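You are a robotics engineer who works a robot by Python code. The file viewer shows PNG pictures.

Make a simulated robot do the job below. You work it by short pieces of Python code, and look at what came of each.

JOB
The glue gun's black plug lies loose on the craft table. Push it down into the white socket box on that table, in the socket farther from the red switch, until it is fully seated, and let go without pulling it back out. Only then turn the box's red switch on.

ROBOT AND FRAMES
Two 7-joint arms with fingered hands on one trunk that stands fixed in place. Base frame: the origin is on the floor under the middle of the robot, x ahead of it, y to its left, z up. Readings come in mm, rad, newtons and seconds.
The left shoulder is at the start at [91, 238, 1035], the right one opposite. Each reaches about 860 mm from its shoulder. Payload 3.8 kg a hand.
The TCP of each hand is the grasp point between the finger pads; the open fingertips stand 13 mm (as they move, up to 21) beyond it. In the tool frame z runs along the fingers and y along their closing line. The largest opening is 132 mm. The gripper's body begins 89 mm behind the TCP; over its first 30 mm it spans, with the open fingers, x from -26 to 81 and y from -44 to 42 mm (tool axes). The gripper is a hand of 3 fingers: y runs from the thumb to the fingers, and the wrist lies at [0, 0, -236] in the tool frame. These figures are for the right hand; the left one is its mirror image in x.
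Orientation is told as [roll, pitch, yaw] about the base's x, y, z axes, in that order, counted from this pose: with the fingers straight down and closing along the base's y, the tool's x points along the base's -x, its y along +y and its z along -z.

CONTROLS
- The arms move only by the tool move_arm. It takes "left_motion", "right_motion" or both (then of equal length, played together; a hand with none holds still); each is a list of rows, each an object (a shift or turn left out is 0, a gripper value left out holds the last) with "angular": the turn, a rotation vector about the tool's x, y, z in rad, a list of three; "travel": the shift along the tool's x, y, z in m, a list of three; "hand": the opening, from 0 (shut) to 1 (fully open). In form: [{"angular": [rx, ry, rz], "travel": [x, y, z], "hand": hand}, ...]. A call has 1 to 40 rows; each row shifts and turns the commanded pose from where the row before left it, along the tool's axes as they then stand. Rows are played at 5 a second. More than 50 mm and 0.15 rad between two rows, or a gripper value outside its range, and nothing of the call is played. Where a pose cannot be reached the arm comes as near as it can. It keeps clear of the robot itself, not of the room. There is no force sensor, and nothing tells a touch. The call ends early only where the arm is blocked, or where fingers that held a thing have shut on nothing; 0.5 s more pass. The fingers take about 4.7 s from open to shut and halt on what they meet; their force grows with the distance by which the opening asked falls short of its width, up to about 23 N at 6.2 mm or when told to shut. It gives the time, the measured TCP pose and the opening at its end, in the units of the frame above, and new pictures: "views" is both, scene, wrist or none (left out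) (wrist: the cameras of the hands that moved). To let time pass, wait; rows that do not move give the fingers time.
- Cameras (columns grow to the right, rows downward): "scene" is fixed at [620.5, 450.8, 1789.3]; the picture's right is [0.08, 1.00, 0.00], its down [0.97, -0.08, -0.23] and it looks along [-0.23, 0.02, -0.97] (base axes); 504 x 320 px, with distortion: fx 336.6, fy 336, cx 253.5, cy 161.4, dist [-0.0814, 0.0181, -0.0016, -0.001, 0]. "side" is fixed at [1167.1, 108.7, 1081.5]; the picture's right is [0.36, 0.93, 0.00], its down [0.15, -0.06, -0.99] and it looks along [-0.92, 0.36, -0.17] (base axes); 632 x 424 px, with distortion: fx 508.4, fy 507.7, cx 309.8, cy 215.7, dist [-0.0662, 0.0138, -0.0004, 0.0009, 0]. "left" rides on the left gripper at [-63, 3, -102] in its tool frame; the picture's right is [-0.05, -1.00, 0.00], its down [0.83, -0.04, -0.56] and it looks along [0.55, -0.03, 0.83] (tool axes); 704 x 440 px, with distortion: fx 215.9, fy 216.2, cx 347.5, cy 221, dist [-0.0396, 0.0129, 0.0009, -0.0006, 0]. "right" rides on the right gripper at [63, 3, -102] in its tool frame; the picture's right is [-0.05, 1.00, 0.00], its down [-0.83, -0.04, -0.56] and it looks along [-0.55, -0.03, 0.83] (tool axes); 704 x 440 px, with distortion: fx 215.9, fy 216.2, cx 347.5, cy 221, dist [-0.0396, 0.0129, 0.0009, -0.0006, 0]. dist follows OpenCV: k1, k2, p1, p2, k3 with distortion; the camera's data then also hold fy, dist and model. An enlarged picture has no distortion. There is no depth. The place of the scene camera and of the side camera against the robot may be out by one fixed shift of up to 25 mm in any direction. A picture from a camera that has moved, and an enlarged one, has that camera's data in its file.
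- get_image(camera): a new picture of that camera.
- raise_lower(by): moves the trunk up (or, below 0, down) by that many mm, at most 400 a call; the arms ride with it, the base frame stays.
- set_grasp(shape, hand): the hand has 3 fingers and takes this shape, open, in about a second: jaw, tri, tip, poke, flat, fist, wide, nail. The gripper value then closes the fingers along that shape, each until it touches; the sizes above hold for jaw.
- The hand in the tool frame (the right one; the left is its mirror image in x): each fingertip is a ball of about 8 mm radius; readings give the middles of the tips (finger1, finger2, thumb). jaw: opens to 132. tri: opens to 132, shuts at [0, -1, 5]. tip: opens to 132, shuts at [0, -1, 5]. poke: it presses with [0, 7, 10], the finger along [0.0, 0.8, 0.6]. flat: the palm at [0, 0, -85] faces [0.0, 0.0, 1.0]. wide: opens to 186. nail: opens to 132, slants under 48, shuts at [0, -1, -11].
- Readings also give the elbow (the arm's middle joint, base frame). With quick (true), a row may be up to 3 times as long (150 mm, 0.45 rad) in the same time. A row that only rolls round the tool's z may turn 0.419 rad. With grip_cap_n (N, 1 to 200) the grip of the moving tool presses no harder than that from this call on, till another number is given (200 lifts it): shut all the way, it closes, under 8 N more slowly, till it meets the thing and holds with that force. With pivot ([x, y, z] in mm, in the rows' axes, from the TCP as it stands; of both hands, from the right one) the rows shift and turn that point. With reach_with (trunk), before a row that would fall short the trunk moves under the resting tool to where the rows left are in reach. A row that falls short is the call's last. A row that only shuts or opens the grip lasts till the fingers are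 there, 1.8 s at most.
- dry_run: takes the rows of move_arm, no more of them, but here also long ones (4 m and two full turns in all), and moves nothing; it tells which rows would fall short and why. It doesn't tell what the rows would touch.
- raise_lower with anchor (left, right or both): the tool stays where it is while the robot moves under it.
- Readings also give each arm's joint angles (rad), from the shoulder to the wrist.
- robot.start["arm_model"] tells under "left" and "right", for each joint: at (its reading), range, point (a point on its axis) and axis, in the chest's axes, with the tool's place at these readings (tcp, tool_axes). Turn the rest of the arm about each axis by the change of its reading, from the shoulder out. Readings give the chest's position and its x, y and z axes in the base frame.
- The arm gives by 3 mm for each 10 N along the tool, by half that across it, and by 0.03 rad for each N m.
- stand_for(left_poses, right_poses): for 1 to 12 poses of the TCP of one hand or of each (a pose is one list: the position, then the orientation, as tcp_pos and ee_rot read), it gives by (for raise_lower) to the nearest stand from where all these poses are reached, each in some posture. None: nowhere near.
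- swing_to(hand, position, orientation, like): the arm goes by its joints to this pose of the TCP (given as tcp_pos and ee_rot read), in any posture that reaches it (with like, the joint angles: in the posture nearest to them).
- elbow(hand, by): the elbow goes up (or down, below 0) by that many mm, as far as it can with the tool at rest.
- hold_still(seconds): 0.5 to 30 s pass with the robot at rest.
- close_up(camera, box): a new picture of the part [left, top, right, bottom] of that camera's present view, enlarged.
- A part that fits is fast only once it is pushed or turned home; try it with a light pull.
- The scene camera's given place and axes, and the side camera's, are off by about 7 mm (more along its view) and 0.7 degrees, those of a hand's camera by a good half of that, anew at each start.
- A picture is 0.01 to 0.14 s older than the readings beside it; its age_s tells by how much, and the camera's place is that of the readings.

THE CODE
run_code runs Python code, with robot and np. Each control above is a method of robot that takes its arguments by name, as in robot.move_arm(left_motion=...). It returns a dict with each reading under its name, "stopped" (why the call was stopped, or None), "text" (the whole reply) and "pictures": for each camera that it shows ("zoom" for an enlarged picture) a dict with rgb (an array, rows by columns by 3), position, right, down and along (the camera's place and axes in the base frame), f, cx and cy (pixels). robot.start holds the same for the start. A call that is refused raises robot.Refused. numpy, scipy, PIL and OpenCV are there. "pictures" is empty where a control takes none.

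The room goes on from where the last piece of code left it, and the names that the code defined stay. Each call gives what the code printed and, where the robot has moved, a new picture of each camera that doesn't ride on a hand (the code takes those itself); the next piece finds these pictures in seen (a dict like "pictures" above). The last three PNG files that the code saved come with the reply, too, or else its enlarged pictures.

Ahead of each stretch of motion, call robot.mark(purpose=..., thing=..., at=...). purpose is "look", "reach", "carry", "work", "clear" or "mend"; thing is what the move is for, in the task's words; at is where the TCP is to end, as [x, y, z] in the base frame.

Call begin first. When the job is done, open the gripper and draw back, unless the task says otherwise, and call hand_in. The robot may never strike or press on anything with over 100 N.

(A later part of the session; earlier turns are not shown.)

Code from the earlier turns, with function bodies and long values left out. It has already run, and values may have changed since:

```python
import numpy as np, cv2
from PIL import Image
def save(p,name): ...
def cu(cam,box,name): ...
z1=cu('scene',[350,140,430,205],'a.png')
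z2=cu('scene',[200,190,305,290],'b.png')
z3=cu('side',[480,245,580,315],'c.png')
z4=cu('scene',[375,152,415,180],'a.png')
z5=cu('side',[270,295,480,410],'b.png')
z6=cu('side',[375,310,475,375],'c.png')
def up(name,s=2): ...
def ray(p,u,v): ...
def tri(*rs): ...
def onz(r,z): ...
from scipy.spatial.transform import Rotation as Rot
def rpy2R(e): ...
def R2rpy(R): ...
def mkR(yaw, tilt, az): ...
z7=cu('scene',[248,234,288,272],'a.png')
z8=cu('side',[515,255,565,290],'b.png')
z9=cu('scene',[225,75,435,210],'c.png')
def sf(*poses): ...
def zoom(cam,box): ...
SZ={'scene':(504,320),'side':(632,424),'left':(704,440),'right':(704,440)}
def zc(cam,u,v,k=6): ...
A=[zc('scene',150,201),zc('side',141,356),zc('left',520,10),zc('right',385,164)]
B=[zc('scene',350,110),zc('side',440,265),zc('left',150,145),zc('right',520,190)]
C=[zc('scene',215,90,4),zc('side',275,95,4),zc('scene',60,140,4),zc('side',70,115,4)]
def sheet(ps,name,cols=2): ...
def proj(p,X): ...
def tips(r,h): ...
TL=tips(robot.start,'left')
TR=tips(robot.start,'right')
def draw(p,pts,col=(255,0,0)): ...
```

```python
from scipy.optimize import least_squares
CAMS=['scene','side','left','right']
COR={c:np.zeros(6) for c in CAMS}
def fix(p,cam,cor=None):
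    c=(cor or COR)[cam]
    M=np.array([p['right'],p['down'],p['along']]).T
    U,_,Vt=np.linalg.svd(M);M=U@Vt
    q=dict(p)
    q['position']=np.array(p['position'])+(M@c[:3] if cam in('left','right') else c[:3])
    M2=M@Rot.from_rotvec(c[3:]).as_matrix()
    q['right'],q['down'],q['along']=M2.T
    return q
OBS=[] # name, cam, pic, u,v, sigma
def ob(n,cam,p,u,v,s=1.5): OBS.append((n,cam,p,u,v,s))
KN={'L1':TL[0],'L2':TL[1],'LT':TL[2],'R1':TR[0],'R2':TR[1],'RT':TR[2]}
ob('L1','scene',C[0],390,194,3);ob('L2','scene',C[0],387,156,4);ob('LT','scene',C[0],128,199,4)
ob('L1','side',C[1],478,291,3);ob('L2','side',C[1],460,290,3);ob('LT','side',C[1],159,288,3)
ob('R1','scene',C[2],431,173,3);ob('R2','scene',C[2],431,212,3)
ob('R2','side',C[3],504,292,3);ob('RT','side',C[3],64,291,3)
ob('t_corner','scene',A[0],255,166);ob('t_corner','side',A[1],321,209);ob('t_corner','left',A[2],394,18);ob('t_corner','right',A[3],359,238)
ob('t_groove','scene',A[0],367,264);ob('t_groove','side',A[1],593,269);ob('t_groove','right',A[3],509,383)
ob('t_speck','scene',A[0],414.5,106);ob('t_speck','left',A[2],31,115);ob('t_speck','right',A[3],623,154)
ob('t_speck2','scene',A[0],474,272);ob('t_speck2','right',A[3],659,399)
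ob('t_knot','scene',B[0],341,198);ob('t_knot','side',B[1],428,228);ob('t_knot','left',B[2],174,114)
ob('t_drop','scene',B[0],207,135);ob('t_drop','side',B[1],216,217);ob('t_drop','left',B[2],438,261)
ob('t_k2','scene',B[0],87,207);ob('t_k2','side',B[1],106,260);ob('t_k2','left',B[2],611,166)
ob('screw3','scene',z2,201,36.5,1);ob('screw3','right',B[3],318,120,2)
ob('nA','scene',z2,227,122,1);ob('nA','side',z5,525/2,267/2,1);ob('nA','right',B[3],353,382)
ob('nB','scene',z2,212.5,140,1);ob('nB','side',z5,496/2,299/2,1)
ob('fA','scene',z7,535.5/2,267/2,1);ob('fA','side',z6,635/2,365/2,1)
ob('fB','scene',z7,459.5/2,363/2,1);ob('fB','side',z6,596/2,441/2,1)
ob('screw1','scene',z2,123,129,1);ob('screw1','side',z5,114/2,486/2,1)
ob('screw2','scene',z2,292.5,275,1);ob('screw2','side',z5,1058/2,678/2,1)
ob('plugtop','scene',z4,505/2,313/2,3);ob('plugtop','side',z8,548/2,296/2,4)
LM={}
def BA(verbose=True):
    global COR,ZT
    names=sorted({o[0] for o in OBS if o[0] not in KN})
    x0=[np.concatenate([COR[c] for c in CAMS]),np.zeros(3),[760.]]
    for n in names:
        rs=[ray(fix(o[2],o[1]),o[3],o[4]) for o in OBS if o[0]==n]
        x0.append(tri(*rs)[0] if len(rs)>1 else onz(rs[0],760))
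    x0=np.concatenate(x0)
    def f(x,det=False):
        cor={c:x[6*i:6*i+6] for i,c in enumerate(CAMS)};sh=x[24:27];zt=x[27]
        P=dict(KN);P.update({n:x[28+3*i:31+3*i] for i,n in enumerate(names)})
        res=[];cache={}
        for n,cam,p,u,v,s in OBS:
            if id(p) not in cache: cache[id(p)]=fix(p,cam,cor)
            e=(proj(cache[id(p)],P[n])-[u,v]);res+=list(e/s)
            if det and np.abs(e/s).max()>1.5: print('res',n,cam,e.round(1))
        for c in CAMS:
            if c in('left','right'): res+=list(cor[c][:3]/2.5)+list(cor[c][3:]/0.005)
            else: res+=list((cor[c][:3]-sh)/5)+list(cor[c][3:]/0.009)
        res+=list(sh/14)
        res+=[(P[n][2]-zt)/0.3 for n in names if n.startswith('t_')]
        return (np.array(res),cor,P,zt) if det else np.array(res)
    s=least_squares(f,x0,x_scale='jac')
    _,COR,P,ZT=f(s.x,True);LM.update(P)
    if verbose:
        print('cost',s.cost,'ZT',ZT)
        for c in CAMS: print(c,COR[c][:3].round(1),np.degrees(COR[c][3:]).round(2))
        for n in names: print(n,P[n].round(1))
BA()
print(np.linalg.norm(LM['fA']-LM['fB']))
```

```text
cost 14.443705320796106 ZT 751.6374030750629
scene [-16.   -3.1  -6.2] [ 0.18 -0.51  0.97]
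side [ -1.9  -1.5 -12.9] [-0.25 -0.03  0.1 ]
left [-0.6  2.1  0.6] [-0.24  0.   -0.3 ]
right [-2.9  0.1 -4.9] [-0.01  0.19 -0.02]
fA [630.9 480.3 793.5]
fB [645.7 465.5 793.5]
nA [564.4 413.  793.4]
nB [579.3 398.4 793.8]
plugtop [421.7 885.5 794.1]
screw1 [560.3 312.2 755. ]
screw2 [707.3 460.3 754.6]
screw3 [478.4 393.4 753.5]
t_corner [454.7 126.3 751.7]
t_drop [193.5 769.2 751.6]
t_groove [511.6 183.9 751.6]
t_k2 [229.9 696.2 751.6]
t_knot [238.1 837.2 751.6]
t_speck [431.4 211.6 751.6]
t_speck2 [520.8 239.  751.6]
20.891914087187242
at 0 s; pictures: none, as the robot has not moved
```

```python
def gam(p,g=0.45,s=2):
    a=(255*(p['rgb']/255.)**g).astype(np.uint8)
    return cv2.resize(a,None,fx=s,fy=s,interpolation=cv2.INTER_CUBIC)
def avg(cam,box,n=6):
    ps=[zoom(cam,box) for _ in range(n)]
    q=dict(ps[0]);q['rgb']=np.mean([p['rgb'] for p in ps],0).round().astype(np.uint8);return q
z10=avg('scene',[368,150,424,192])
a=z10['rgb'].astype(float);a=np.clip((a-15)*3,0,255).astype(np.uint8)
Image.fromarray(cv2.resize(a,None,fx=2.5,fy=2.5,interpolation=cv2.INTER_CUBIC)).save('a.png')
def contour(p,thr):
    g=cv2.GaussianBlur(p['rgb'].mean(2).astype(np.float32),(0,0),1)
    m=(g<thr).astype(np.uint8)
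    m=cv2.morphologyEx(m,cv2.MORPH_OPEN,cv2.getStructuringElement(cv2.MORPH_ELLIPSE,(13,13)))
    cs,_=cv2.findContours(m,cv2.RETR_EXTERNAL,cv2.CHAIN_APPROX_NONE)
    return max(cs,key=cv2.contourArea)[:,0,:].astype(float)
print(z4['rgb'].mean(2)[150,140:170].round(),z4['rgb'].mean(2)[225:255,215].round())
c1=contour(z4,62);c2=contour(z8,100)
c1=np.array([q for q in c1 if (q[1]<172 and q[0]>148) or q[0]>192])[::6]
c2=np.array([q for q in c2 if q[1]<178 or (q[0]>400 and q[1]<225)])[::6]
import itertools
SG=np.array(list(itertools.product([-1,1],repeat=3)),float)
ANG=np.linspace(0,2*np.pi,720,endpoint=False);DIRS=np.c_[np.cos(ANG),np.sin(ANG)]
def sil_res(p,pts,c,R,h,r):
    # signed distance (mm) of each pixel ray from the rounded box
    V=c+(SG*(h-r))@R.T
    out=[]
    for u,v in pts:
        o,d=ray(p,u,v);e1=np.cross(d,p['down']);e1/=np.linalg.norm(e1);e2=np.cross(d,e1)
        Q=(V-o)@np.array([e1,e2]).T
        from scipy.spatial import ConvexHull
        H=Q[ConvexHull(Q).vertices];a=H;b=np.roll(H,-1,0);ab=b-a
        t=np.clip(-(a*ab).sum(1)/(ab*ab).sum(1),0,1);dist=np.linalg.norm(a+t[:,None]*ab,axis=1).min()
        inside=np.all(ab[:,0]*(-a[:,1])-ab[:,1]*(-a[:,0])>0)
        out.append((-dist if inside else dist)-r)
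    return np.array(out)
f4=fix(z4,'scene');f8=fix(z8,'side')
def f(x):
    R=Rot.from_euler('ZYX',x[3:6]).as_matrix()
    return np.r_[sil_res(f4,c1,x[:3],R,x[6:9],x[9]),sil_res(f8,c2,x[:3],R,x[6:9],x[9])]
s=least_squares(f,[422,885,782,np.radians(107),0,0,17,16,12,4],loss='soft_l1',f_scale=0.3)
print(s.cost,s.x[:3].round(1),np.degrees(s.x[3:6]).round(1),s.x[6:].round(1),np.abs(s.fun).max())
PL=s.x.copy()
```

```text
[96. 97. 97. 97. 96. 95. 95. 93. 93. 95. 73. 45. 37. 37. 36. 36. 35. 34.
 33. 34. 34. 33. 34. 32. 30. 32. 31. 31. 30. 31.] [21. 23. 25. 24. 26. 27. 26. 26. 25. 26. 26. 27. 25. 26. 27. 29. 32. 31.
 36. 50. 58. 59. 59. 59. 59. 60. 61. 62. 63. 62.]
17.581687896731914 [422.9 885.8 782.2] [110.2   9.2   2.1] [17.4 15.8 12.2  3.9] 3.6371741561069197
at 0 s; pictures: a.png
```

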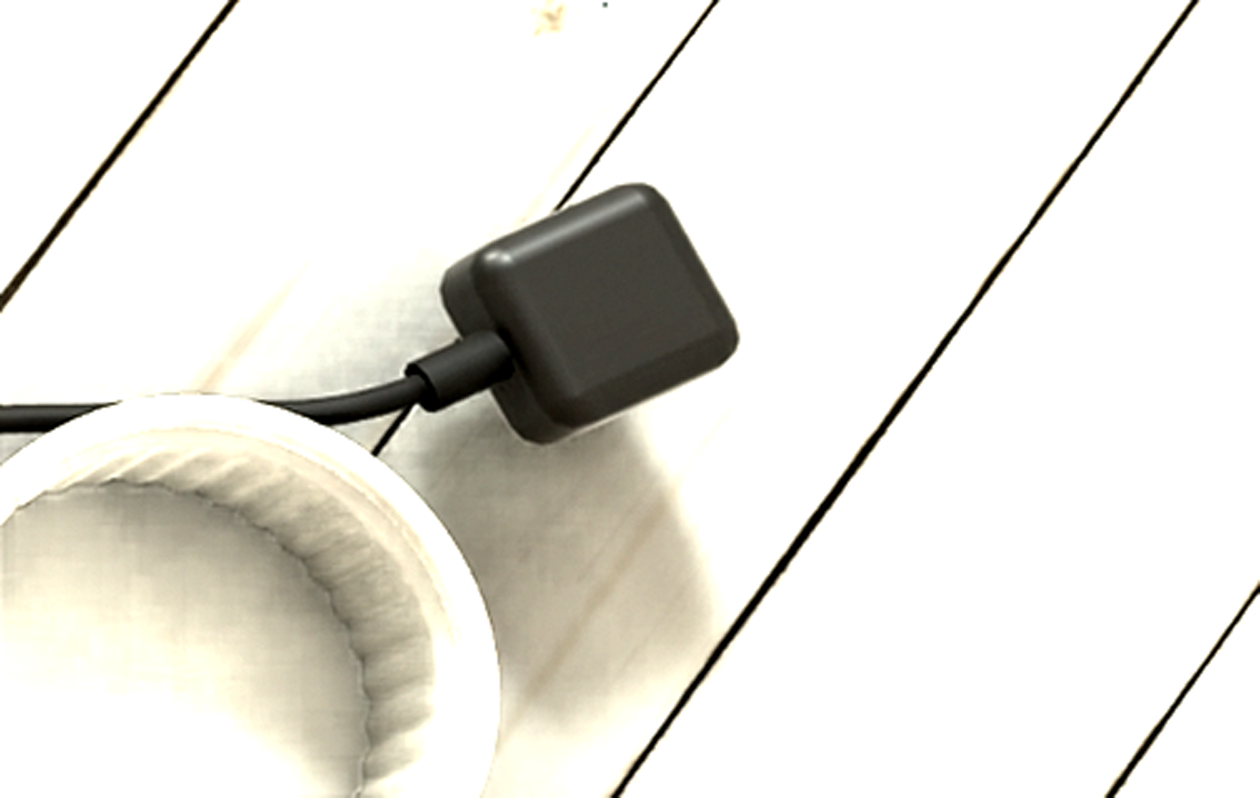

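```python
from scipy.ndimage import map_coordinates
def refine(p,pts,w=4):
    g=cv2.GaussianBlur(p['rgb'].mean(2).astype(np.float32),(0,0),0.8)
    gx=cv2.Sobel(g,cv2.CV_32F,1,0,ksize=5);gy=cv2.Sobel(g,cv2.CV_32F,0,1,ksize=5)
    out=[]
    for u,v in pts:
        n=np.array([gx[int(v),int(u)],gy[int(v),int(u)]]);n=n/np.linalg.norm(n)
        t=np.linspace(-w,w,81);pr=map_coordinates(g,[v+t*n[1],u+t*n[0]],order=1)
        mid=(pr[:10].mean()+pr[-10:].mean())/2;i=np.argmin(abs(pr-mid));out.append([u+t[i]*n[0],v+t[i]*n[1]])
    return np.array(out)
c1=contour(z4,50);c1=refine(z4,np.array([q for q in c1 if (q[1]<172 and q[0]>148) or q[0]>186 and q[1]>218 or q[0]>200])[::6])
c2=refine(z8,c2)
s=least_squares(f,PL,loss='soft_l1',f_scale=0.3)
print(s.cost,s.x[:3].round(1),np.degrees(s.x[3:6]).round(1),s.x[6:].round(1),np.abs(s.fun).max())
PL=s.x.copy()
# ramekin
f1=fix(z1,'scene');f3=fix(z3,'side')
print(tri(ray(f1,172,219),ray(f3,305,193)))
for q in [(99,215),(246,222),(170,151),(175,287)]: print(onz(ray(f1,*q),795))
f9=fix(z9,'scene')
cord=[(265,163),(200,172),(130,198),(95,235),(76,300),(95,360),(140,392),(185,404),(320,403),(400,417),(465,448),(488,500),(470,550),(435,558),(402,510),(425,463),(465,449),(520,464),(600,467),(650,457),(745,454)]
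CP=np.array([onz(ray(f9,u/2,v/2),755) for u,v in cord]);print(CP[:,:2].round().tolist(),np.linalg.norm(np.diff(CP,axis=0),axis=1).sum())
```

```text
12.021058006125086 [422.8 885.9 782.3] [107.4   6.8   3.4] [17.4 15.5 12.2  3.9] 2.605924893915868
(array([474.7, 811. , 796.4]), [0.9, 0.9])
[467.3 766.5 795. ]
[480.1 855.8 795. ]
[431.4 817.2 795. ]
[515.7 805.2 795. ]
[[187.0, 562.0], [190.0, 516.0], [204.0, 464.0], [230.0, 437.0], [276.0, 420.0], [320.0, 429.0], [346.0, 458.0], [358.0, 488.0], [366.0, 580.0], [380.0, 633.0], [406.0, 674.0], [443.0, 685.0], [476.0, 668.0], [479.0, 644.0], [444.0, 626.0], [414.0, 646.0], [407.0, 674.0], [421.0, 710.0], [428.0, 763.0], [424.0, 798.0], [428.0, 862.0]] 892.5786780749509
at 0 s; pictures: none, as the robot has not moved
```

```python
print(s.fun.round(1), s.status, s.nfev)
def showpts(p,pts):
    a=gam(p,0.6,1)
    for u,v in pts: cv2.circle(a,(int(round(u)),int(round(v))),1,(255,0,0),-1)
    return a
sheet([showpts(z4,c1),showpts(z8,c2)],'a.png')
```

```text
[ 0.6 -1.1 -1.2 -1.3 -1.4 -1.3 -1.4 -1.5 -1.6 -1.5 -1.6 -1.7 -1.7 -1.8
 -1.8 -1.8 -0.9 -0.1  1.   0.9  0.6  0.1 -0.7 -1.2 -1.1 -1.2 -2.2 -2.3
 -2.6 -1.5 -0.4  0.2  0.4  0.2 -0.1 -0.4 -0.4 -0.4 -0.4 -0.4 -0.3 -0.4
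 -0.4 -0.4 -0.5 -0.6 -0.6 -0.6 -0.7 -1.1 -0.6 -0.   0.5  0.8  0.7  0.6
  0.5  0.4  0.3  0.2  0.1  0.1 -0.1 -0.1 -0.2  0.1] 0 1000
at 0 s; pictures: a.png
```

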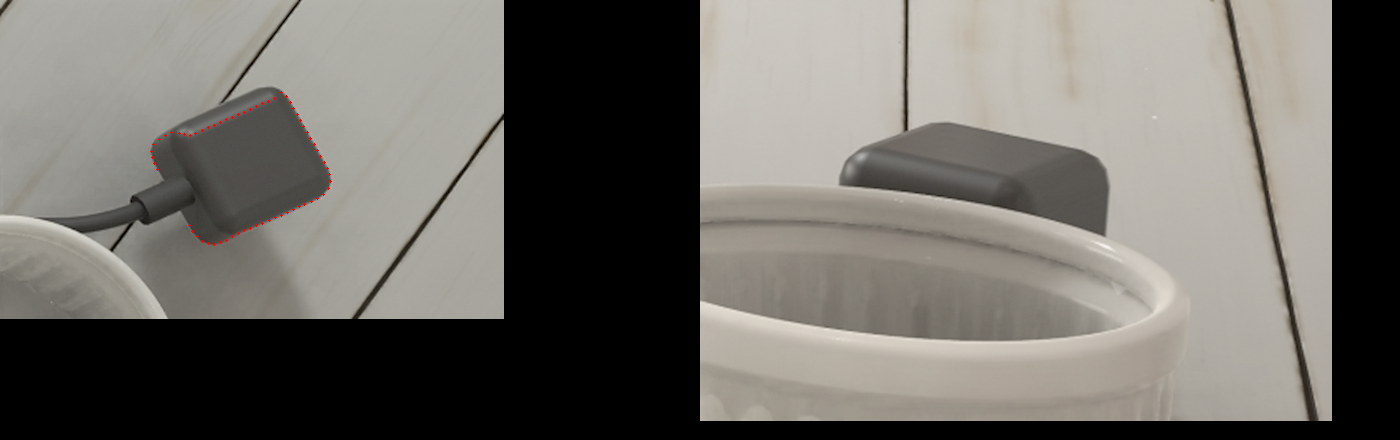

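```python
def poly(p,P,step=8,w=3.5):
    g=cv2.GaussianBlur(p['rgb'].mean(2).astype(np.float32),(0,0),0.7)
    out=[];P=np.array(P,float)
    for a,b in zip(P[:-1],P[1:]):
        L=np.linalg.norm(b-a);n=np.array([-(b-a)[1],(b-a)[0]])/L;k=max(1,int(L/step))
        for s_ in (np.arange(k)+.5)/k:
            u,v=a+s_*(b-a);t=np.linspace(-w,w,71);pr=map_coordinates(g,[v+t*n[1],u+t*n[0]],order=1)
            mid=(pr[:8].mean()+pr[-8:].mean())/2;i=np.argmin(abs(pr-mid));out.append([u+t[i]*n[0],v+t[i]*n[1]])
    return np.array(out)
c1=np.r_[poly(z4,np.array([(326,355),(304,315),(301,296),(311,274),(360,246),(515,177),(538,173),(560,178),(577,197),(655,340),(662,362),(656,382),(636,398),(450,484),(426,489),(404,481),(368,425)])/2)]
c2=poly(z8,np.array([(279,360),(288,325),(320,297),(455,248),(495,243),(765,298),(808,322),(819,370),(811,462)])/2)
s=least_squares(f,PL,max_nfev=60,x_scale=[1,1,1,.05,.05,.05,1,1,1,1])
print(s.cost,s.x[:3].round(1),np.degrees(s.x[3:6]).round(1),s.x[6:].round(1),np.abs(s.fun).max())
PL=s.x.copy()
```

```text
0.38568990175860585 [421.4 886.5 782.6] [108.7   0.6   0.2] [17.7 16.7 11.5  5.7] 0.37145617255484087
at 0 s; pictures: none, as the robot has not moved
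```

```python
AM=robot.start['arm_model']['left']
Q0=np.array(AM['at']);QR=np.array(AM['range']);JP=np.array(AM['point']);JA=np.array(AM['axis']);JA/=np.linalg.norm(JA,axis=1)[:,None]
def fk(q,chest):
    R=np.eye(3);t=np.zeros(3);pts=[]
    for i in range(7):
        pts.append(R@JP[i]+t)
        Ri=Rot.from_rotvec(JA[i]*(q[i]-Q0[i])).as_matrix()
        t=R@(JP[i]-Ri@JP[i])+t;R=R@Ri
    cp,cR=chest
    return cp+cR@(R@np.array(AM['tcp'])+t),cR@R@np.array(AM['tool_axes']).T,cp+np.array(pts)@cR.T
def chest_of(r): return np.array(r['chest position'],float),np.array(r['chest axes']).T
CH=chest_of(robot.start)
print(fk(Q0,CH))
def ik(P,R,chest,q0,reg=0.01):
    def f(q):
        p,r,_=fk(q,chest);return np.r_[p-P,1000*Rot.from_matrix(r@R.T).as_rotvec(),reg*(q-q0)]
    s=least_squares(f,np.clip(q0,QR[:,0]+.011,QR[:,1]-.011),bounds=(QR[:,0]+.01,QR[:,1]-.01),max_nfev=100)
    return s.x,np.linalg.norm(s.fun[:6])
PC=PL[:3].copy();YAW=108.7
def graspR(pitch,mis,yaw=YAW):
    R=mkR(yaw,pitch,yaw)
    return R@Rot.from_rotvec([np.radians(mis),0,0]).as_matrix()
print(graspR(43,10).round(2))
for pitch in [35,40,45,50]:
  for mis in [6,8,10,12,15]:
    R=graspR(pitch,mis);P=PC-3*R[:,2]
    print(pitch,mis,sf((P,R)),[round(ik(P,R,(CH[0]+[0,0,dz],CH[1]),np.array([1.5,1.3,0,.5,0,.8,0]))[1],1) for dz in (-50,-100,-150)])
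```

```text
(array([ 280.43728,  386.68501, 1098.37367]), array([[-1.00002213e+00, -1.47933000e-03,  1.38893000e-03],
       [-1.45973000e-03,  9.99999630e-01,  6.75590000e-04],
       [-1.38921000e-03,  7.31510000e-04, -1.00002257e+00]]), array([[  65.49844,  174.406  , 1031.382  ],
       [  90.52721,  238.6151 , 1034.9242 ],
       [  58.65451,  309.60508, 1092.49306],
       [   9.3159 ,  473.59109, 1242.35283],
       [  97.12721,  458.72379, 1287.21723],
       [ 280.10941,  386.59078, 1334.75076],
       [ 280.24914,  386.58946, 1279.74042]]))
[[ 0.23 -0.97 -0.05]
 [-0.69 -0.2   0.69]
 [-0.68 -0.13 -0.72]]
35 6 None [np.float64(1.9), np.float64(0.8), np.float64(2.3)]
35 8 None [np.float64(0.0), np.float64(7.0), np.float64(2.2)]
35 10 None [np.float64(0.0), np.float64(0.0), np.float64(8.2)]
35 12 None [np.float64(0.0), np.float64(0.0), np.float64(0.0)]
35 15 -100.0 [np.float64(0.0), np.float64(0.0), np.float64(0.0)]
40 6 None [np.float64(11.1), np.float64(11.0), np.float64(0.0)]
40 8 None [np.float64(17.3), np.float64(17.2), np.float64(0.0)]
40 10 -100.0 [np.float64(0.0), np.float64(23.3), np.float64(19.4)]
40 12 -100.0 [np.float64(0.0), np.float64(0.0), np.float64(25.3)]
40 15 -100.0 [np.float64(0.0), np.float64(0.0), np.float64(0.0)]
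45 6 -200.0 [np.float64(19.1), np.float64(0.0), np.float64(0.0)]
45 8 -100.0 [np.float64(25.3), np.float64(26.4), np.float64(0.0)]
45 10 -100.0 [np.float64(0.0), np.float64(32.5), np.float64(0.0)]
45 12 -100.0 [np.float64(0.0), np.float64(0.0), np.float64(35.6)]
45 15 -100.0 [np.float64(0.0), np.float64(0.0), np.float64(0.0)]
50 6 -200.0 [np.float64(25.7), np.float64(0.0), np.float64(0.0)]
50 8 -100.0 [np.float64(31.9), np.float64(0.0), np.float64(0.0)]
50 10 -100.0 [np.float64(38.0), np.float64(40.4), np.float64(0.0)]
50 12 -100.0 [np.float64(0.0), np.float64(46.4), np.float64(0.0)]
50 15 -100.0 [np.float64(0.0), np.float64(0.0), np.float64(53.4)]
at 0 s; pictures: scene, side
```

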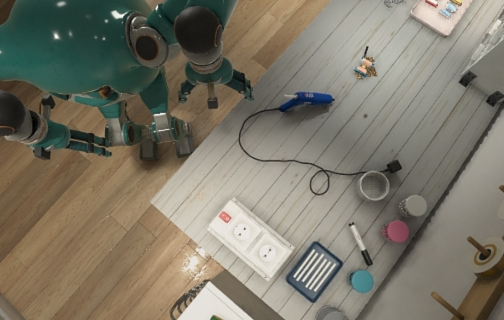

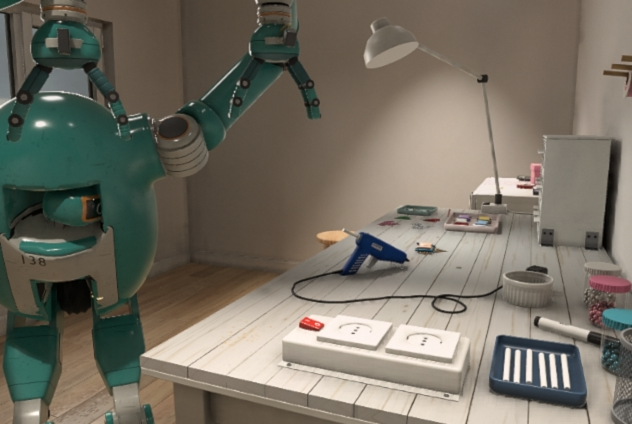

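```python
from scipy.spatial.transform import Slerp
ST=robot.start
def cur(r=None,h='left'):
    r=r or ST;return np.array(r[h+'_tcp_pos'],float),rpy2R(r[h+'_ee_rot'])
def rows_from(poses,start,hands=None):
    p,R=start;rows=[]
    for i,(P,Rn) in enumerate(poses):
        row={'travel':[float(x) for x in R.T@(P-p)/1000],'angular':[float(x) for x in Rot.from_matrix(R.T@Rn).as_rotvec()]}
        if hands is not None and hands[i] is not None: row['hand']=float(hands[i])
        rows.append(row);p,R=np.array(P,float),Rn
    return rows
def seg(a,b,n=None,step=35,astep=0.12,ease=False):
    (p0,Ra),(p1,Rb)=a,b;p0=np.array(p0,float);p1=np.array(p1,float)
    rv=Rot.from_matrix(Ra.T@Rb).as_rotvec()
    n=n or max(1,int(np.ceil(max(np.linalg.norm(p1-p0)/step,np.linalg.norm(rv)/astep))))
    ts=np.arange(1,n+1)/n
    if ease: ts=0.6*ts+0.4*(3*ts**2-2*ts**3)
    return [(p0+t*(p1-p0),Ra@Rot.from_rotvec(t*rv).as_matrix()) for t in ts]
for pitch,mis in [(40,10),(42,8),(40,12),(45,10)]:
    RG=graspR(pitch,mis);PG=PC-3*RG[:,2]
    PH=PG-70*RG[:,2]+[0,0,20]
    poses=seg(cur(),(PH,RG),ease=True)+seg((PH,RG),(PG,RG),step=10)
    r=robot.dry_run(left_motion=rows_from(poses,cur()));print(pitch,mis,len(poses),r['text'])
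q=Q0
for P,R in poses:
    q,e=ik(P,R,(CH[0]+[0,0,-80],CH[1]),q,reg=3);print(P.round(),q.round(2),round(e,1))
```

```text
40 10 26 every row is in reach
left fingertips at the last pose, as now bent (base frame): [[347.0, 881.0, 778.0], [353.0, 863.0, 763.0], [495.0, 903.0, 791.0]]
42 8 26 every row is in reach
left fingertips at the last pose, as now bent (base frame): [[348.0, 879.0, 781.0], [353.0, 862.0, 765.0], [495.0, 904.0, 789.0]]
40 12 25 every row is in reach
left fingertips at the last pose, as now bent (base frame): [[347.0, 882.0, 777.0], [353.0, 864.0, 761.0], [495.0, 900.0, 794.0]]
45 10 26 every row is in reach
left fingertips at the last pose, as now bent (base frame): [[347.0, 880.0, 780.0], [353.0, 864.0, 763.0], [495.0, 901.0, 791.0]]
[ 286.  404. 1088.] [ 1.2   2.56 -0.19  1.73 -0.65  1.95 -1.24] 0.0
[ 293.  425. 1077.] [ 1.24  2.56 -0.27  1.76 -0.72  1.9  -1.21] 0.0
[ 301.  449. 1064.] [ 1.28  2.56 -0.35  1.78 -0.79  1.85 -1.17] 0.0
[ 309.  475. 1050.] [ 1.31  2.56 -0.44  1.81 -0.87  1.78 -1.12] 0.0
[ 318.  503. 1035.] [ 1.34  2.56 -0.52  1.82 -0.96  1.71 -1.06] 0.0
[ 328.  532. 1018.] [ 1.34  2.56 -0.61  1.84 -1.04  1.62 -0.99] 0.0
[ 338.  563. 1002.] [ 1.33  2.55 -0.68  1.84 -1.12  1.52 -0.9 ] 0.0
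[348. 595. 984.] [ 1.29  2.54 -0.74  1.83 -1.2   1.43 -0.79] 0.0
[358. 626. 967.] [ 1.25  2.51 -0.79  1.81 -1.29  1.35 -0.67] 0.0
[368. 658. 950.] [ 1.2   2.47 -0.83  1.77 -1.38  1.28 -0.54] 0.0
[378. 688. 933.] [ 1.14  2.41 -0.84  1.71 -1.47  1.24 -0.4 ] 0.0
[388. 718. 917.] [ 1.08  2.34 -0.84  1.64 -1.56  1.22 -0.27] 0.0
[397. 746. 902.] [ 1.03  2.26 -0.82  1.56 -1.65  1.22 -0.16] 0.0
[406. 772. 887.] [ 0.99  2.16 -0.78  1.46 -1.74  1.25 -0.07] 0.0
[413. 796. 874.] [ 0.98  2.06 -0.74  1.35 -1.85  1.29 -0.  ] 0.0
[420. 817. 863.] [ 1.01  1.95 -0.71  1.23 -1.96  1.34  0.03] 0.0
[426. 834. 853.] [ 1.06  1.85 -0.7   1.12 -2.07  1.37  0.04] 0.0
[425. 840. 846.] [ 1.06  1.84 -0.7   1.1  -2.07  1.35  0.04] 0.0
[425. 845. 838.] [ 1.05  1.82 -0.71  1.07 -2.07  1.33  0.03] 0.0
[424. 851. 831.] [ 1.04  1.81 -0.71  1.05 -2.08  1.31  0.02] 0.0
[424. 857. 823.] [ 1.04  1.79 -0.72  1.02 -2.08  1.29  0.01] 0.0
[423. 862. 815.] [ 1.04  1.77 -0.72  0.99 -2.09  1.27  0.  ] 0.0
[423. 868. 808.] [ 1.04  1.75 -0.73  0.96 -2.09  1.25 -0.01] 0.0
[422. 873. 800.] [ 1.04  1.73 -0.73  0.92 -2.1   1.23 -0.02] 0.0
[422. 879. 792.] [ 1.04  1.71 -0.73  0.89 -2.11  1.21 -0.04] 0.0
[422. 884. 785.] [ 1.05  1.69 -0.74  0.85 -2.12  1.19 -0.05] 0.0
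at 0 s; pictures: scene, side
```

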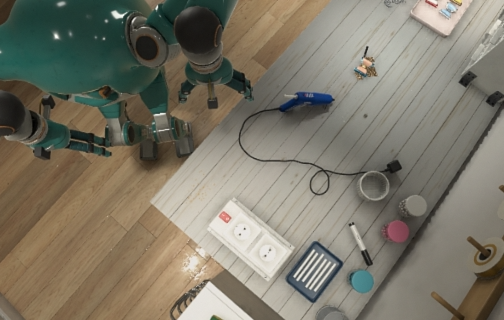

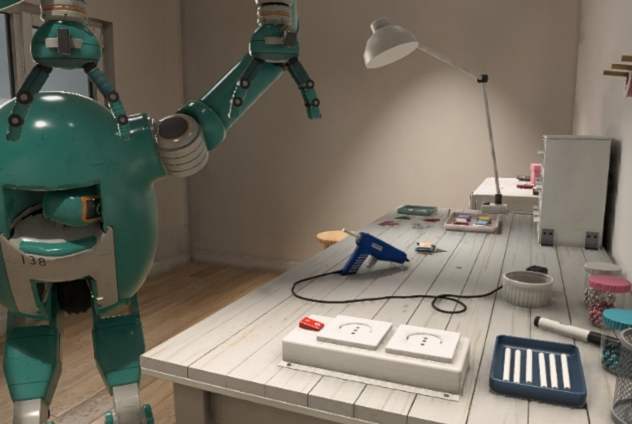

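```python
SC=(LM['fA']+LM['fB'])/2
d=LM['fA']+LM['fB']-LM['nA']-LM['nB'];SYAW=np.degrees(np.arctan2(d[1],d[0]));print(SC,SYAW)
for pitch,mis in [(30,10),(35,5),(35,8),(40,0),(40,3),(40,5),(45,0),(45,3),(50,0)]:
    RG=graspR(pitch,mis);PG=PC-2*RG[:,2]
    PH=PG-70*RG[:,2]+[0,0,20]
    poses=seg(cur(),(PH,RG),ease=True)+seg((PH,RG),(PG,RG),step=10)
    r=robot.dry_run(left_motion=rows_from(poses,cur()));
    qq,e=ik(PG,RG,CH,q,reg=3)
    print(pitch,mis,len(poses),r['text'].split('\nleft fingertips')[0],qq.round(2),round(e,1))
```

```text
[638.318695   472.92111611 793.51385645] 45.316343299795406
30 10 25 every row is in reach [ 1.18  1.47 -0.65  0.37 -1.97  1.11 -0.42] 0.3
35 5 26 left hand would fall short: row 26 (row 26: the arm is stretched; short by 5.0 mm and 0.0 rad; the last pose is in reach with the trunk moved by -50.0 mm; with reach_with the robot looks for a place from which the rows are in reach) [ 1.35  1.37 -0.78  0.21 -2.11  1.12 -0.41] 2.9
35 8 26 every row is in reach [ 1.15  1.48 -0.71  0.47 -2.04  1.12 -0.29] 0.1
40 0 26 left hand would fall short: row 24, 26 (row 24: the arm is stretched; short by 11.0 mm and 0.0 rad; the last pose is in reach with the trunk moved by -100.0 mm; with reach_with the robot looks for a place from which the rows are in reach) [ 1.4   1.33 -0.92  0.19 -2.16  1.16 -0.32] 10.9
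40 3 26 every row is in reach [ 1.35  1.35 -0.83  0.23 -2.2   1.12 -0.32] 1.3
40 5 26 every row is in reach [ 1.21  1.44 -0.78  0.45 -2.16  1.14 -0.22] 0.2
45 0 26 left hand would fall short: row 26 (row 26: the arm is stretched; short by 8.0 mm and 0.0 rad; the last pose is in reach with the trunk moved by -50.0 mm; with reach_with the robot looks for a place from which the rows are in reach) [ 1.39  1.31 -0.92  0.2  -2.26  1.14 -0.24] 4.4
45 3 26 every row is in reach [ 1.23  1.41 -0.83  0.46 -2.25  1.16 -0.13] 0.1
50 0 26 every row is in reach [ 1.33  1.32 -0.92  0.31 -2.35  1.16 -0.12] 0.4
at 0 s; pictures: scene, side
```

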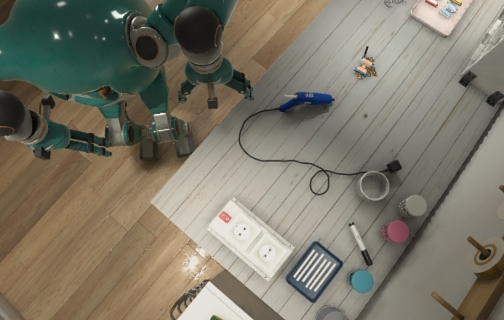

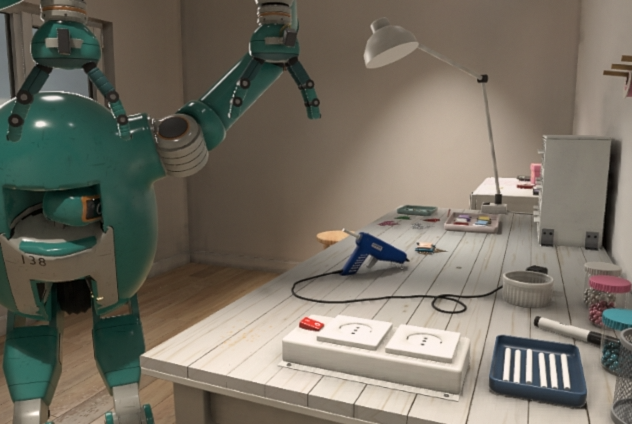

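```python
RG=graspR(38,7);PG=PC-5*RG[:,2]+[0,0,0.5]
PH=PG-55*RG[:,2]+[0,0,10]
CMD=cur()
def go(poses,hands=None,**kw):
    global ST,CMD
    r=robot.move_arm(left_motion=rows_from(poses,CMD,hands),**kw);ST=r;CMD=(np.array(poses[-1][0],float),poses[-1][1])
    p,R=cur()
    print('stopped',r['stopped'],'tcp',p,'err',(p-CMD[0]).round(1),np.degrees(Rot.from_matrix(R@CMD[1].T).as_rotvec()).round(2),'w',r['left_gripper_width'],r['left_fingertips'],'q',r['left_joint angles'],'chest',r['chest position'],'t',r['clock'])
    return r
poses=seg(CMD,(PH,RG),ease=True)
print(robot.dry_run(left_motion=rows_from(poses+seg((PH,RG),(PG,RG),step=10),CMD))['text'])
robot.mark(purpose='reach',thing="glue gun's black plug",at=[float(x) for x in PG])
n=len(poses)
r=go(poses,hands=list(np.linspace(1,0.43,n+1)[1:]),views='wrist')
w1=r['pictures']['left'];save(w1,'a.png')
u,v=proj(fix(w1,'left'),PC);print(u,v)
h1=zc('left',u,v,5);save(h1,'b.png')
h1b=zc('left',347,200,2.5);Image.fromarray(draw(fix(h1b,'left'),tips(ST,'left'))).save('c.png');up('c.png')
S1=ST
```

```text
every row is in reach
left fingertips at the last pose, as now bent (base frame): [[348.0, 877.0, 782.0], [354.0, 859.0, 768.0], [495.0, 904.0, 790.0]]
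stopped None tcp [427.7 851.1 839.1] err [ 1.5  1.6 -0.9] [-0.05 -0.06 -0.1 ] w 55.3 [[-12.0, 35.3, 5.0], [11.9, 35.8, 4.9], [0.1, -36.2, 4.3]] q [1.325, 1.714, -1.147, 0.876, -1.88, 1.194, -0.016] chest [48.3, 0.5, 1040.8] t 3.9
344.0990238891856 174.0811340213216
at 4 s; pictures: scene, side, a.png, b.png, c.png
```

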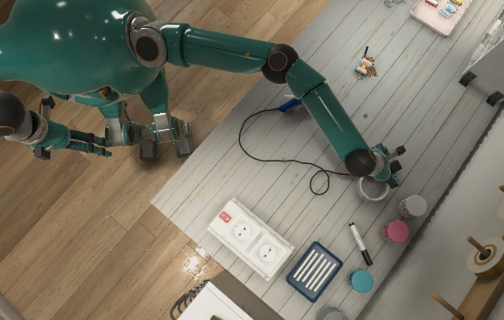

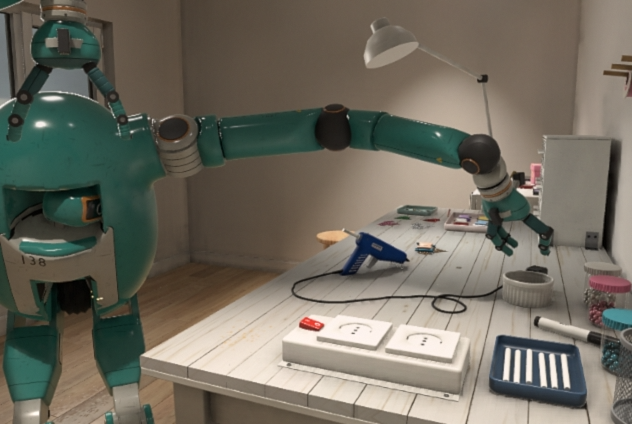

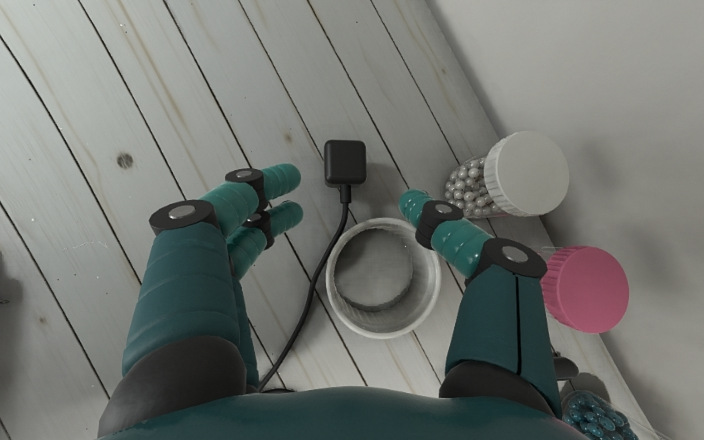

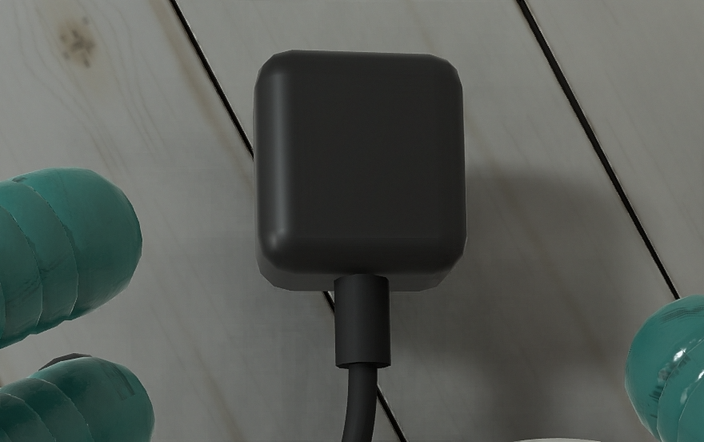

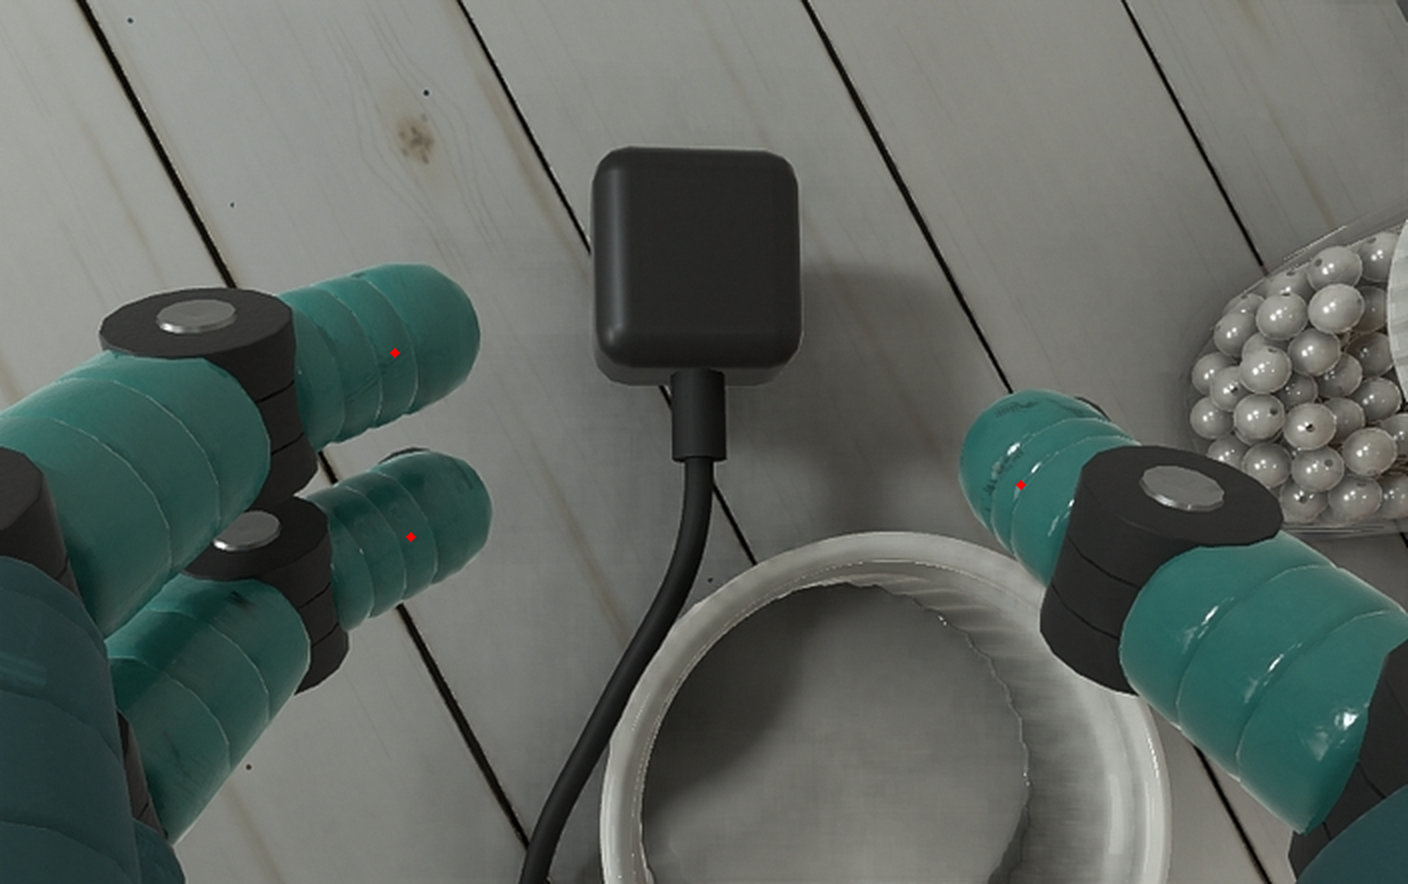

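```python
T1=tips(S1,'left')
def zat(cam,X,k=6):
    base=robot.get_image(camera=cam)['pictures'][cam]
    u,v=proj(fix(base,cam),X);return zc(cam,u,v,k)
D=[zat('scene',cur()[0],8),zat('side',cur()[0],6),zat('left',LM['t_knot']+[0,-30,0],3.5),z1]
sheet([draw(fix(D[0],'scene'),T1),draw(fix(D[1],'side'),T1),draw(fix(D[2],'left'),[LM['t_knot'],LM['t_drop']]),z1],'a.png')
E=[zat('left',X,6) for X in T1]
sheet([gam(p,0.7,1) for p in E],'b.png')
Image.fromarray(gam(z1,0.8,3)).save('c.png')
print([p['f']*8/np.linalg.norm(X-p['position']) for p,X in zip(E,T1)])
```

```text
[np.float64(82.722644912558), np.float64(75.94476365319122), np.float64(79.1803966571891)]
at 4 s; pictures: a.png, b.png, c.png
```

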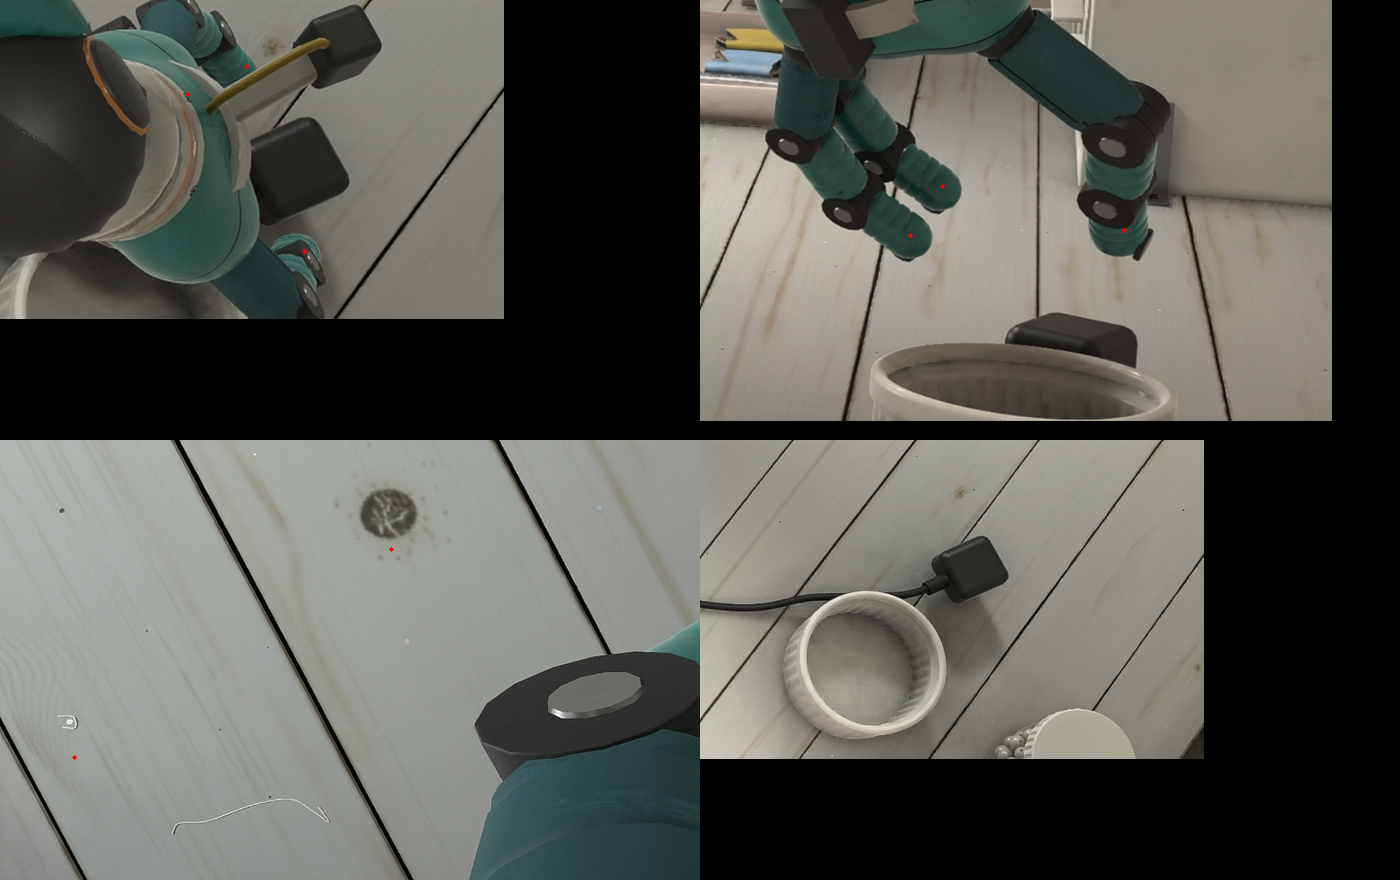

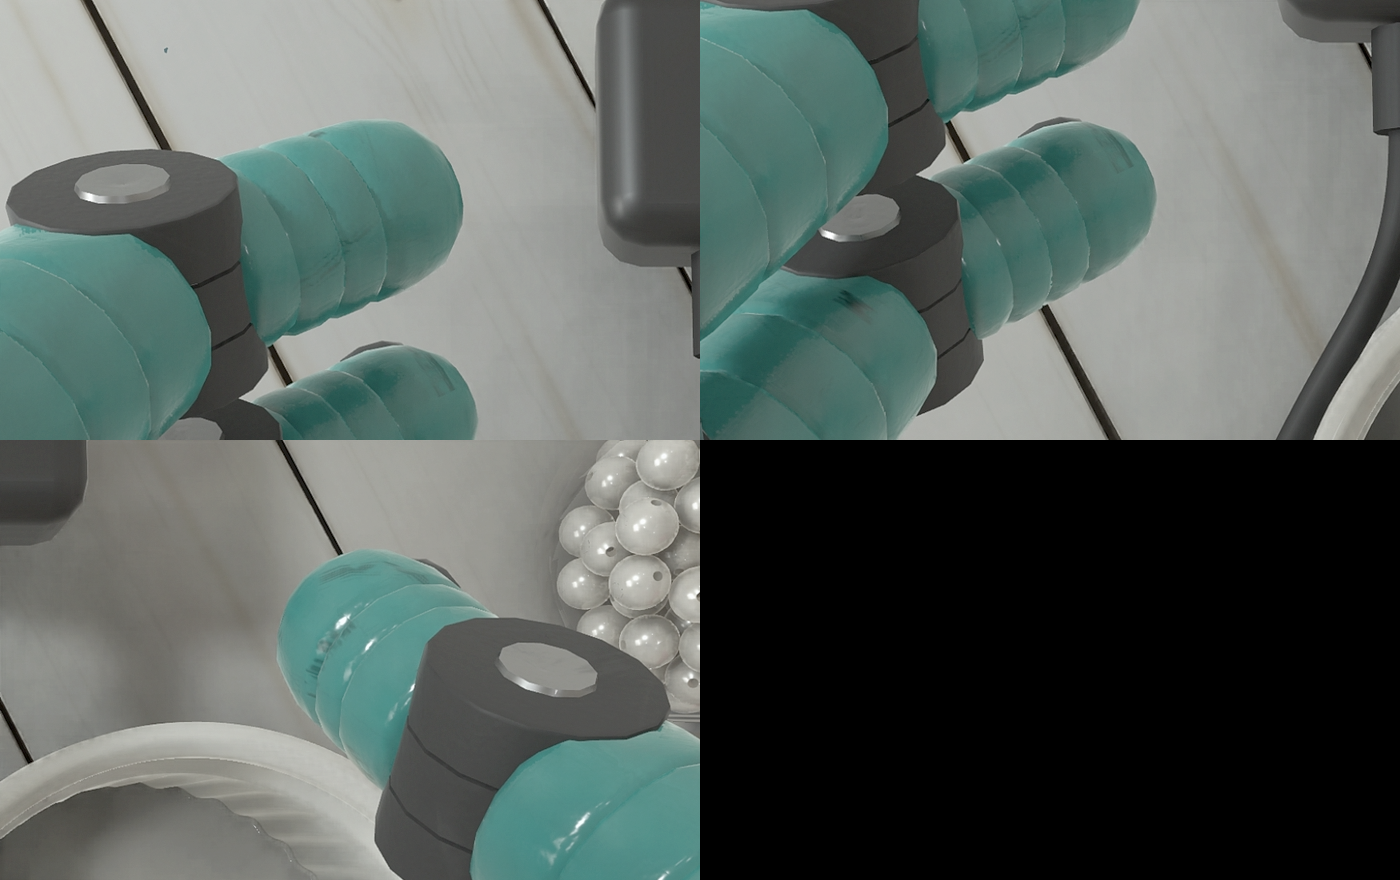

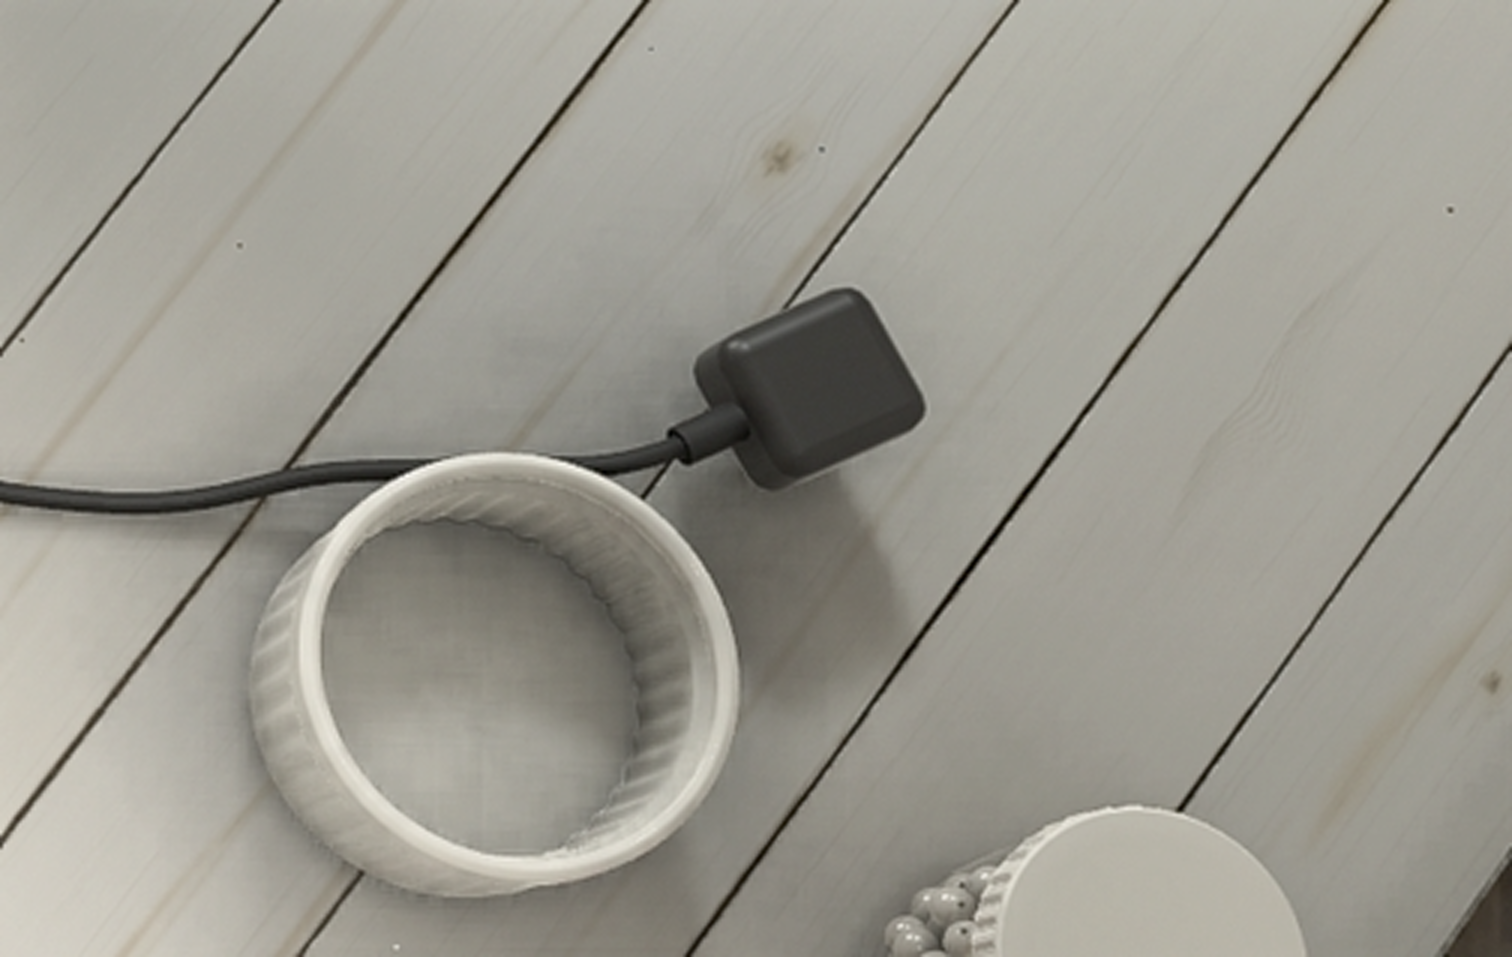

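```python
KN.update({'L1_1':T1[0],'L2_1':T1[1],'LT_1':T1[2]})
ob('L1_1','left',E[0],379,204,5);ob('L2_1','left',E[1],379,198,5);ob('LT_1','left',E[2],366,197,6)
ob('L1_1','side',D[1],242,190,2.5);ob('L2_1','side',D[1],212,239,2.5);ob('LT_1','side',D[1],419,234,4)
ob('t_knot','left',D[2],389,73.5,2);ob('t_drop','left',D[2],69,282,2)
ob('t_s3','left',h1b,426.5/2-.25,92.5/2-.25,1.2);ob('t_s3','scene',z1,822/3-.33,149/3-.33,0.8)
ob('t_s4','left',h1b,248.5/2-.25,767/2-.25,1.2);ob('t_s4','scene',z1,22/3-.33,340/3-.33,0.8)
ob('t_s5','left',h1b,232/2-.25,204.5/2-.25,1.2);ob('t_s5','scene',z1,651/3-.33,49/3-.33,0.8)
ob('t_s6','left',D[2],62,70.5,2);ob('t_s6','left',B[2],333,309,1.5)
BA()
c3=poly(h1,[(325,291),(290,290),(270,284),(258,262),(253,100),(257,72),(274,54),(295,50),(425,54),(447,60),(461,80),(466,235),(462,257),(440,286),(420,291),(395,291)],step=14,w=4)
f4=fix(z4,'scene');f8=fix(z8,'side');fh=fix(h1,'left')
def f(x):
    R=Rot.from_euler('ZYX',x[3:6]).as_matrix()
    return np.r_[sil_res(f4,c1,x[:3],R,x[6:9],x[9]),sil_res(f8,c2,x[:3],R,x[6:9],x[9]),sil_res(fh,c3,x[:3],R,x[6:9],x[9])]
s=least_squares(f,PL,max_nfev=30,x_scale=[1,1,1,.05,.05,.05,1,1,1,1])
print(s.cost,s.x[:3].round(1),np.degrees(s.x[3:6]).round(1),s.x[6:].round(1),np.abs(s.fun).max())
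PL=s.x.copy()
```

```text
res L1 scene [-13.6  11. ]
res L2 scene [-13.2  11. ]
res LT scene [-8.5  7. ]
res R2 side [8.8 3. ]
res RT side [22.9  1.7]
res t_corner scene [-2.8 -0.3]
res t_corner side [-5.6 -0.7]
res t_corner left [-9.9 -4.4]
res t_corner right [-3.5 -0.4]
res t_groove right [ 3.4 -0.7]
res t_speck scene [-4.8  0.8]
res t_speck left [-6.  -0.8]
res t_speck right [-4.2  0.4]
res t_knot scene [-10.1   3. ]
res t_knot left [ 1.8 -2.7]
res t_drop scene [-10.7   1.8]
res t_drop side [-2.8 -1.9]
res t_drop left [ 5.9 -2.1]
res t_k2 scene [-5.2  0.2]
res nA side [-0.8  1.6]
res nA right [2.8 1.1]
res plugtop scene [-5.  -3.5]
res plugtop side [ 6.6 -0.8]
res L1_1 left [21.3 17.1]
res L2_1 left [13.   8.8]
res LT_1 left [-14.6  18.9]
res L1_1 side [-2.4 -6.5]
res L2_1 side [-5.8 -6.7]
res t_knot left [ -0.1 -11.8]
res t_drop left [  6.5 -15.8]
res t_s3 left [-3.8 -9.3]
res t_s3 scene [-4.9  6.3]
res t_s4 left [ 0.8 40.6]
res t_s4 scene [ 28.9 -13.3]
res t_s5 left [ -1.5 -10. ]
res t_s5 scene [-6.2  5. ]
res t_s6 left [ 1.7 -7.9]
res t_s6 left [ 6.8 -3.9]
cost 2019.0297739180173 ZT 743.4156457084579
scene [-13.   19.9  13.1] [ 0.24 -1.4   0.12]
side [19.8 15.2 -6.2] [-0.64 -1.44 -0.22]
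left [-4.7  0.9 -5.7] [-1.48  0.9  -0.71]
right [-10.3   0.  -10. ] [-0.3   0.73 -0.85]
fA [631.7 492.3 789. ]
fB [647.1 477.6 789.1]
nA [564.7 421.5 787.8]
nB [580.3 407.3 788.7]
plugtop [409.7 900.8 788.7]
screw1 [562.5 318.4 748.5]
screw2 [710.6 473.6 749.6]
screw3 [476.9 400.  744.7]
t_corner [456.9 123.  744.1]
t_drop [179.8 773.3 744.7]
t_groove [514.5 185.1 743.7]
t_k2 [216.6 703.1 743.3]
t_knot [224.8 844.1 743.8]
t_s3 [353.6 925.7 743.4]
t_s4 [370.7 766.8 739.8]
t_s5 [326.3 890.8 743.5]
t_s6 [159.2 819.6 744.1]
t_speck [431.3 209.4 743.9]
t_speck2 [523.4 241.4 743.4]
391.27620933920576 [415.  895.5 787.2] [113.3  10.2  -2. ] [20.6 16.1  4.2 -0.2] 5.780788938209521
at 4 s; pictures: none, as the robot has not moved
```

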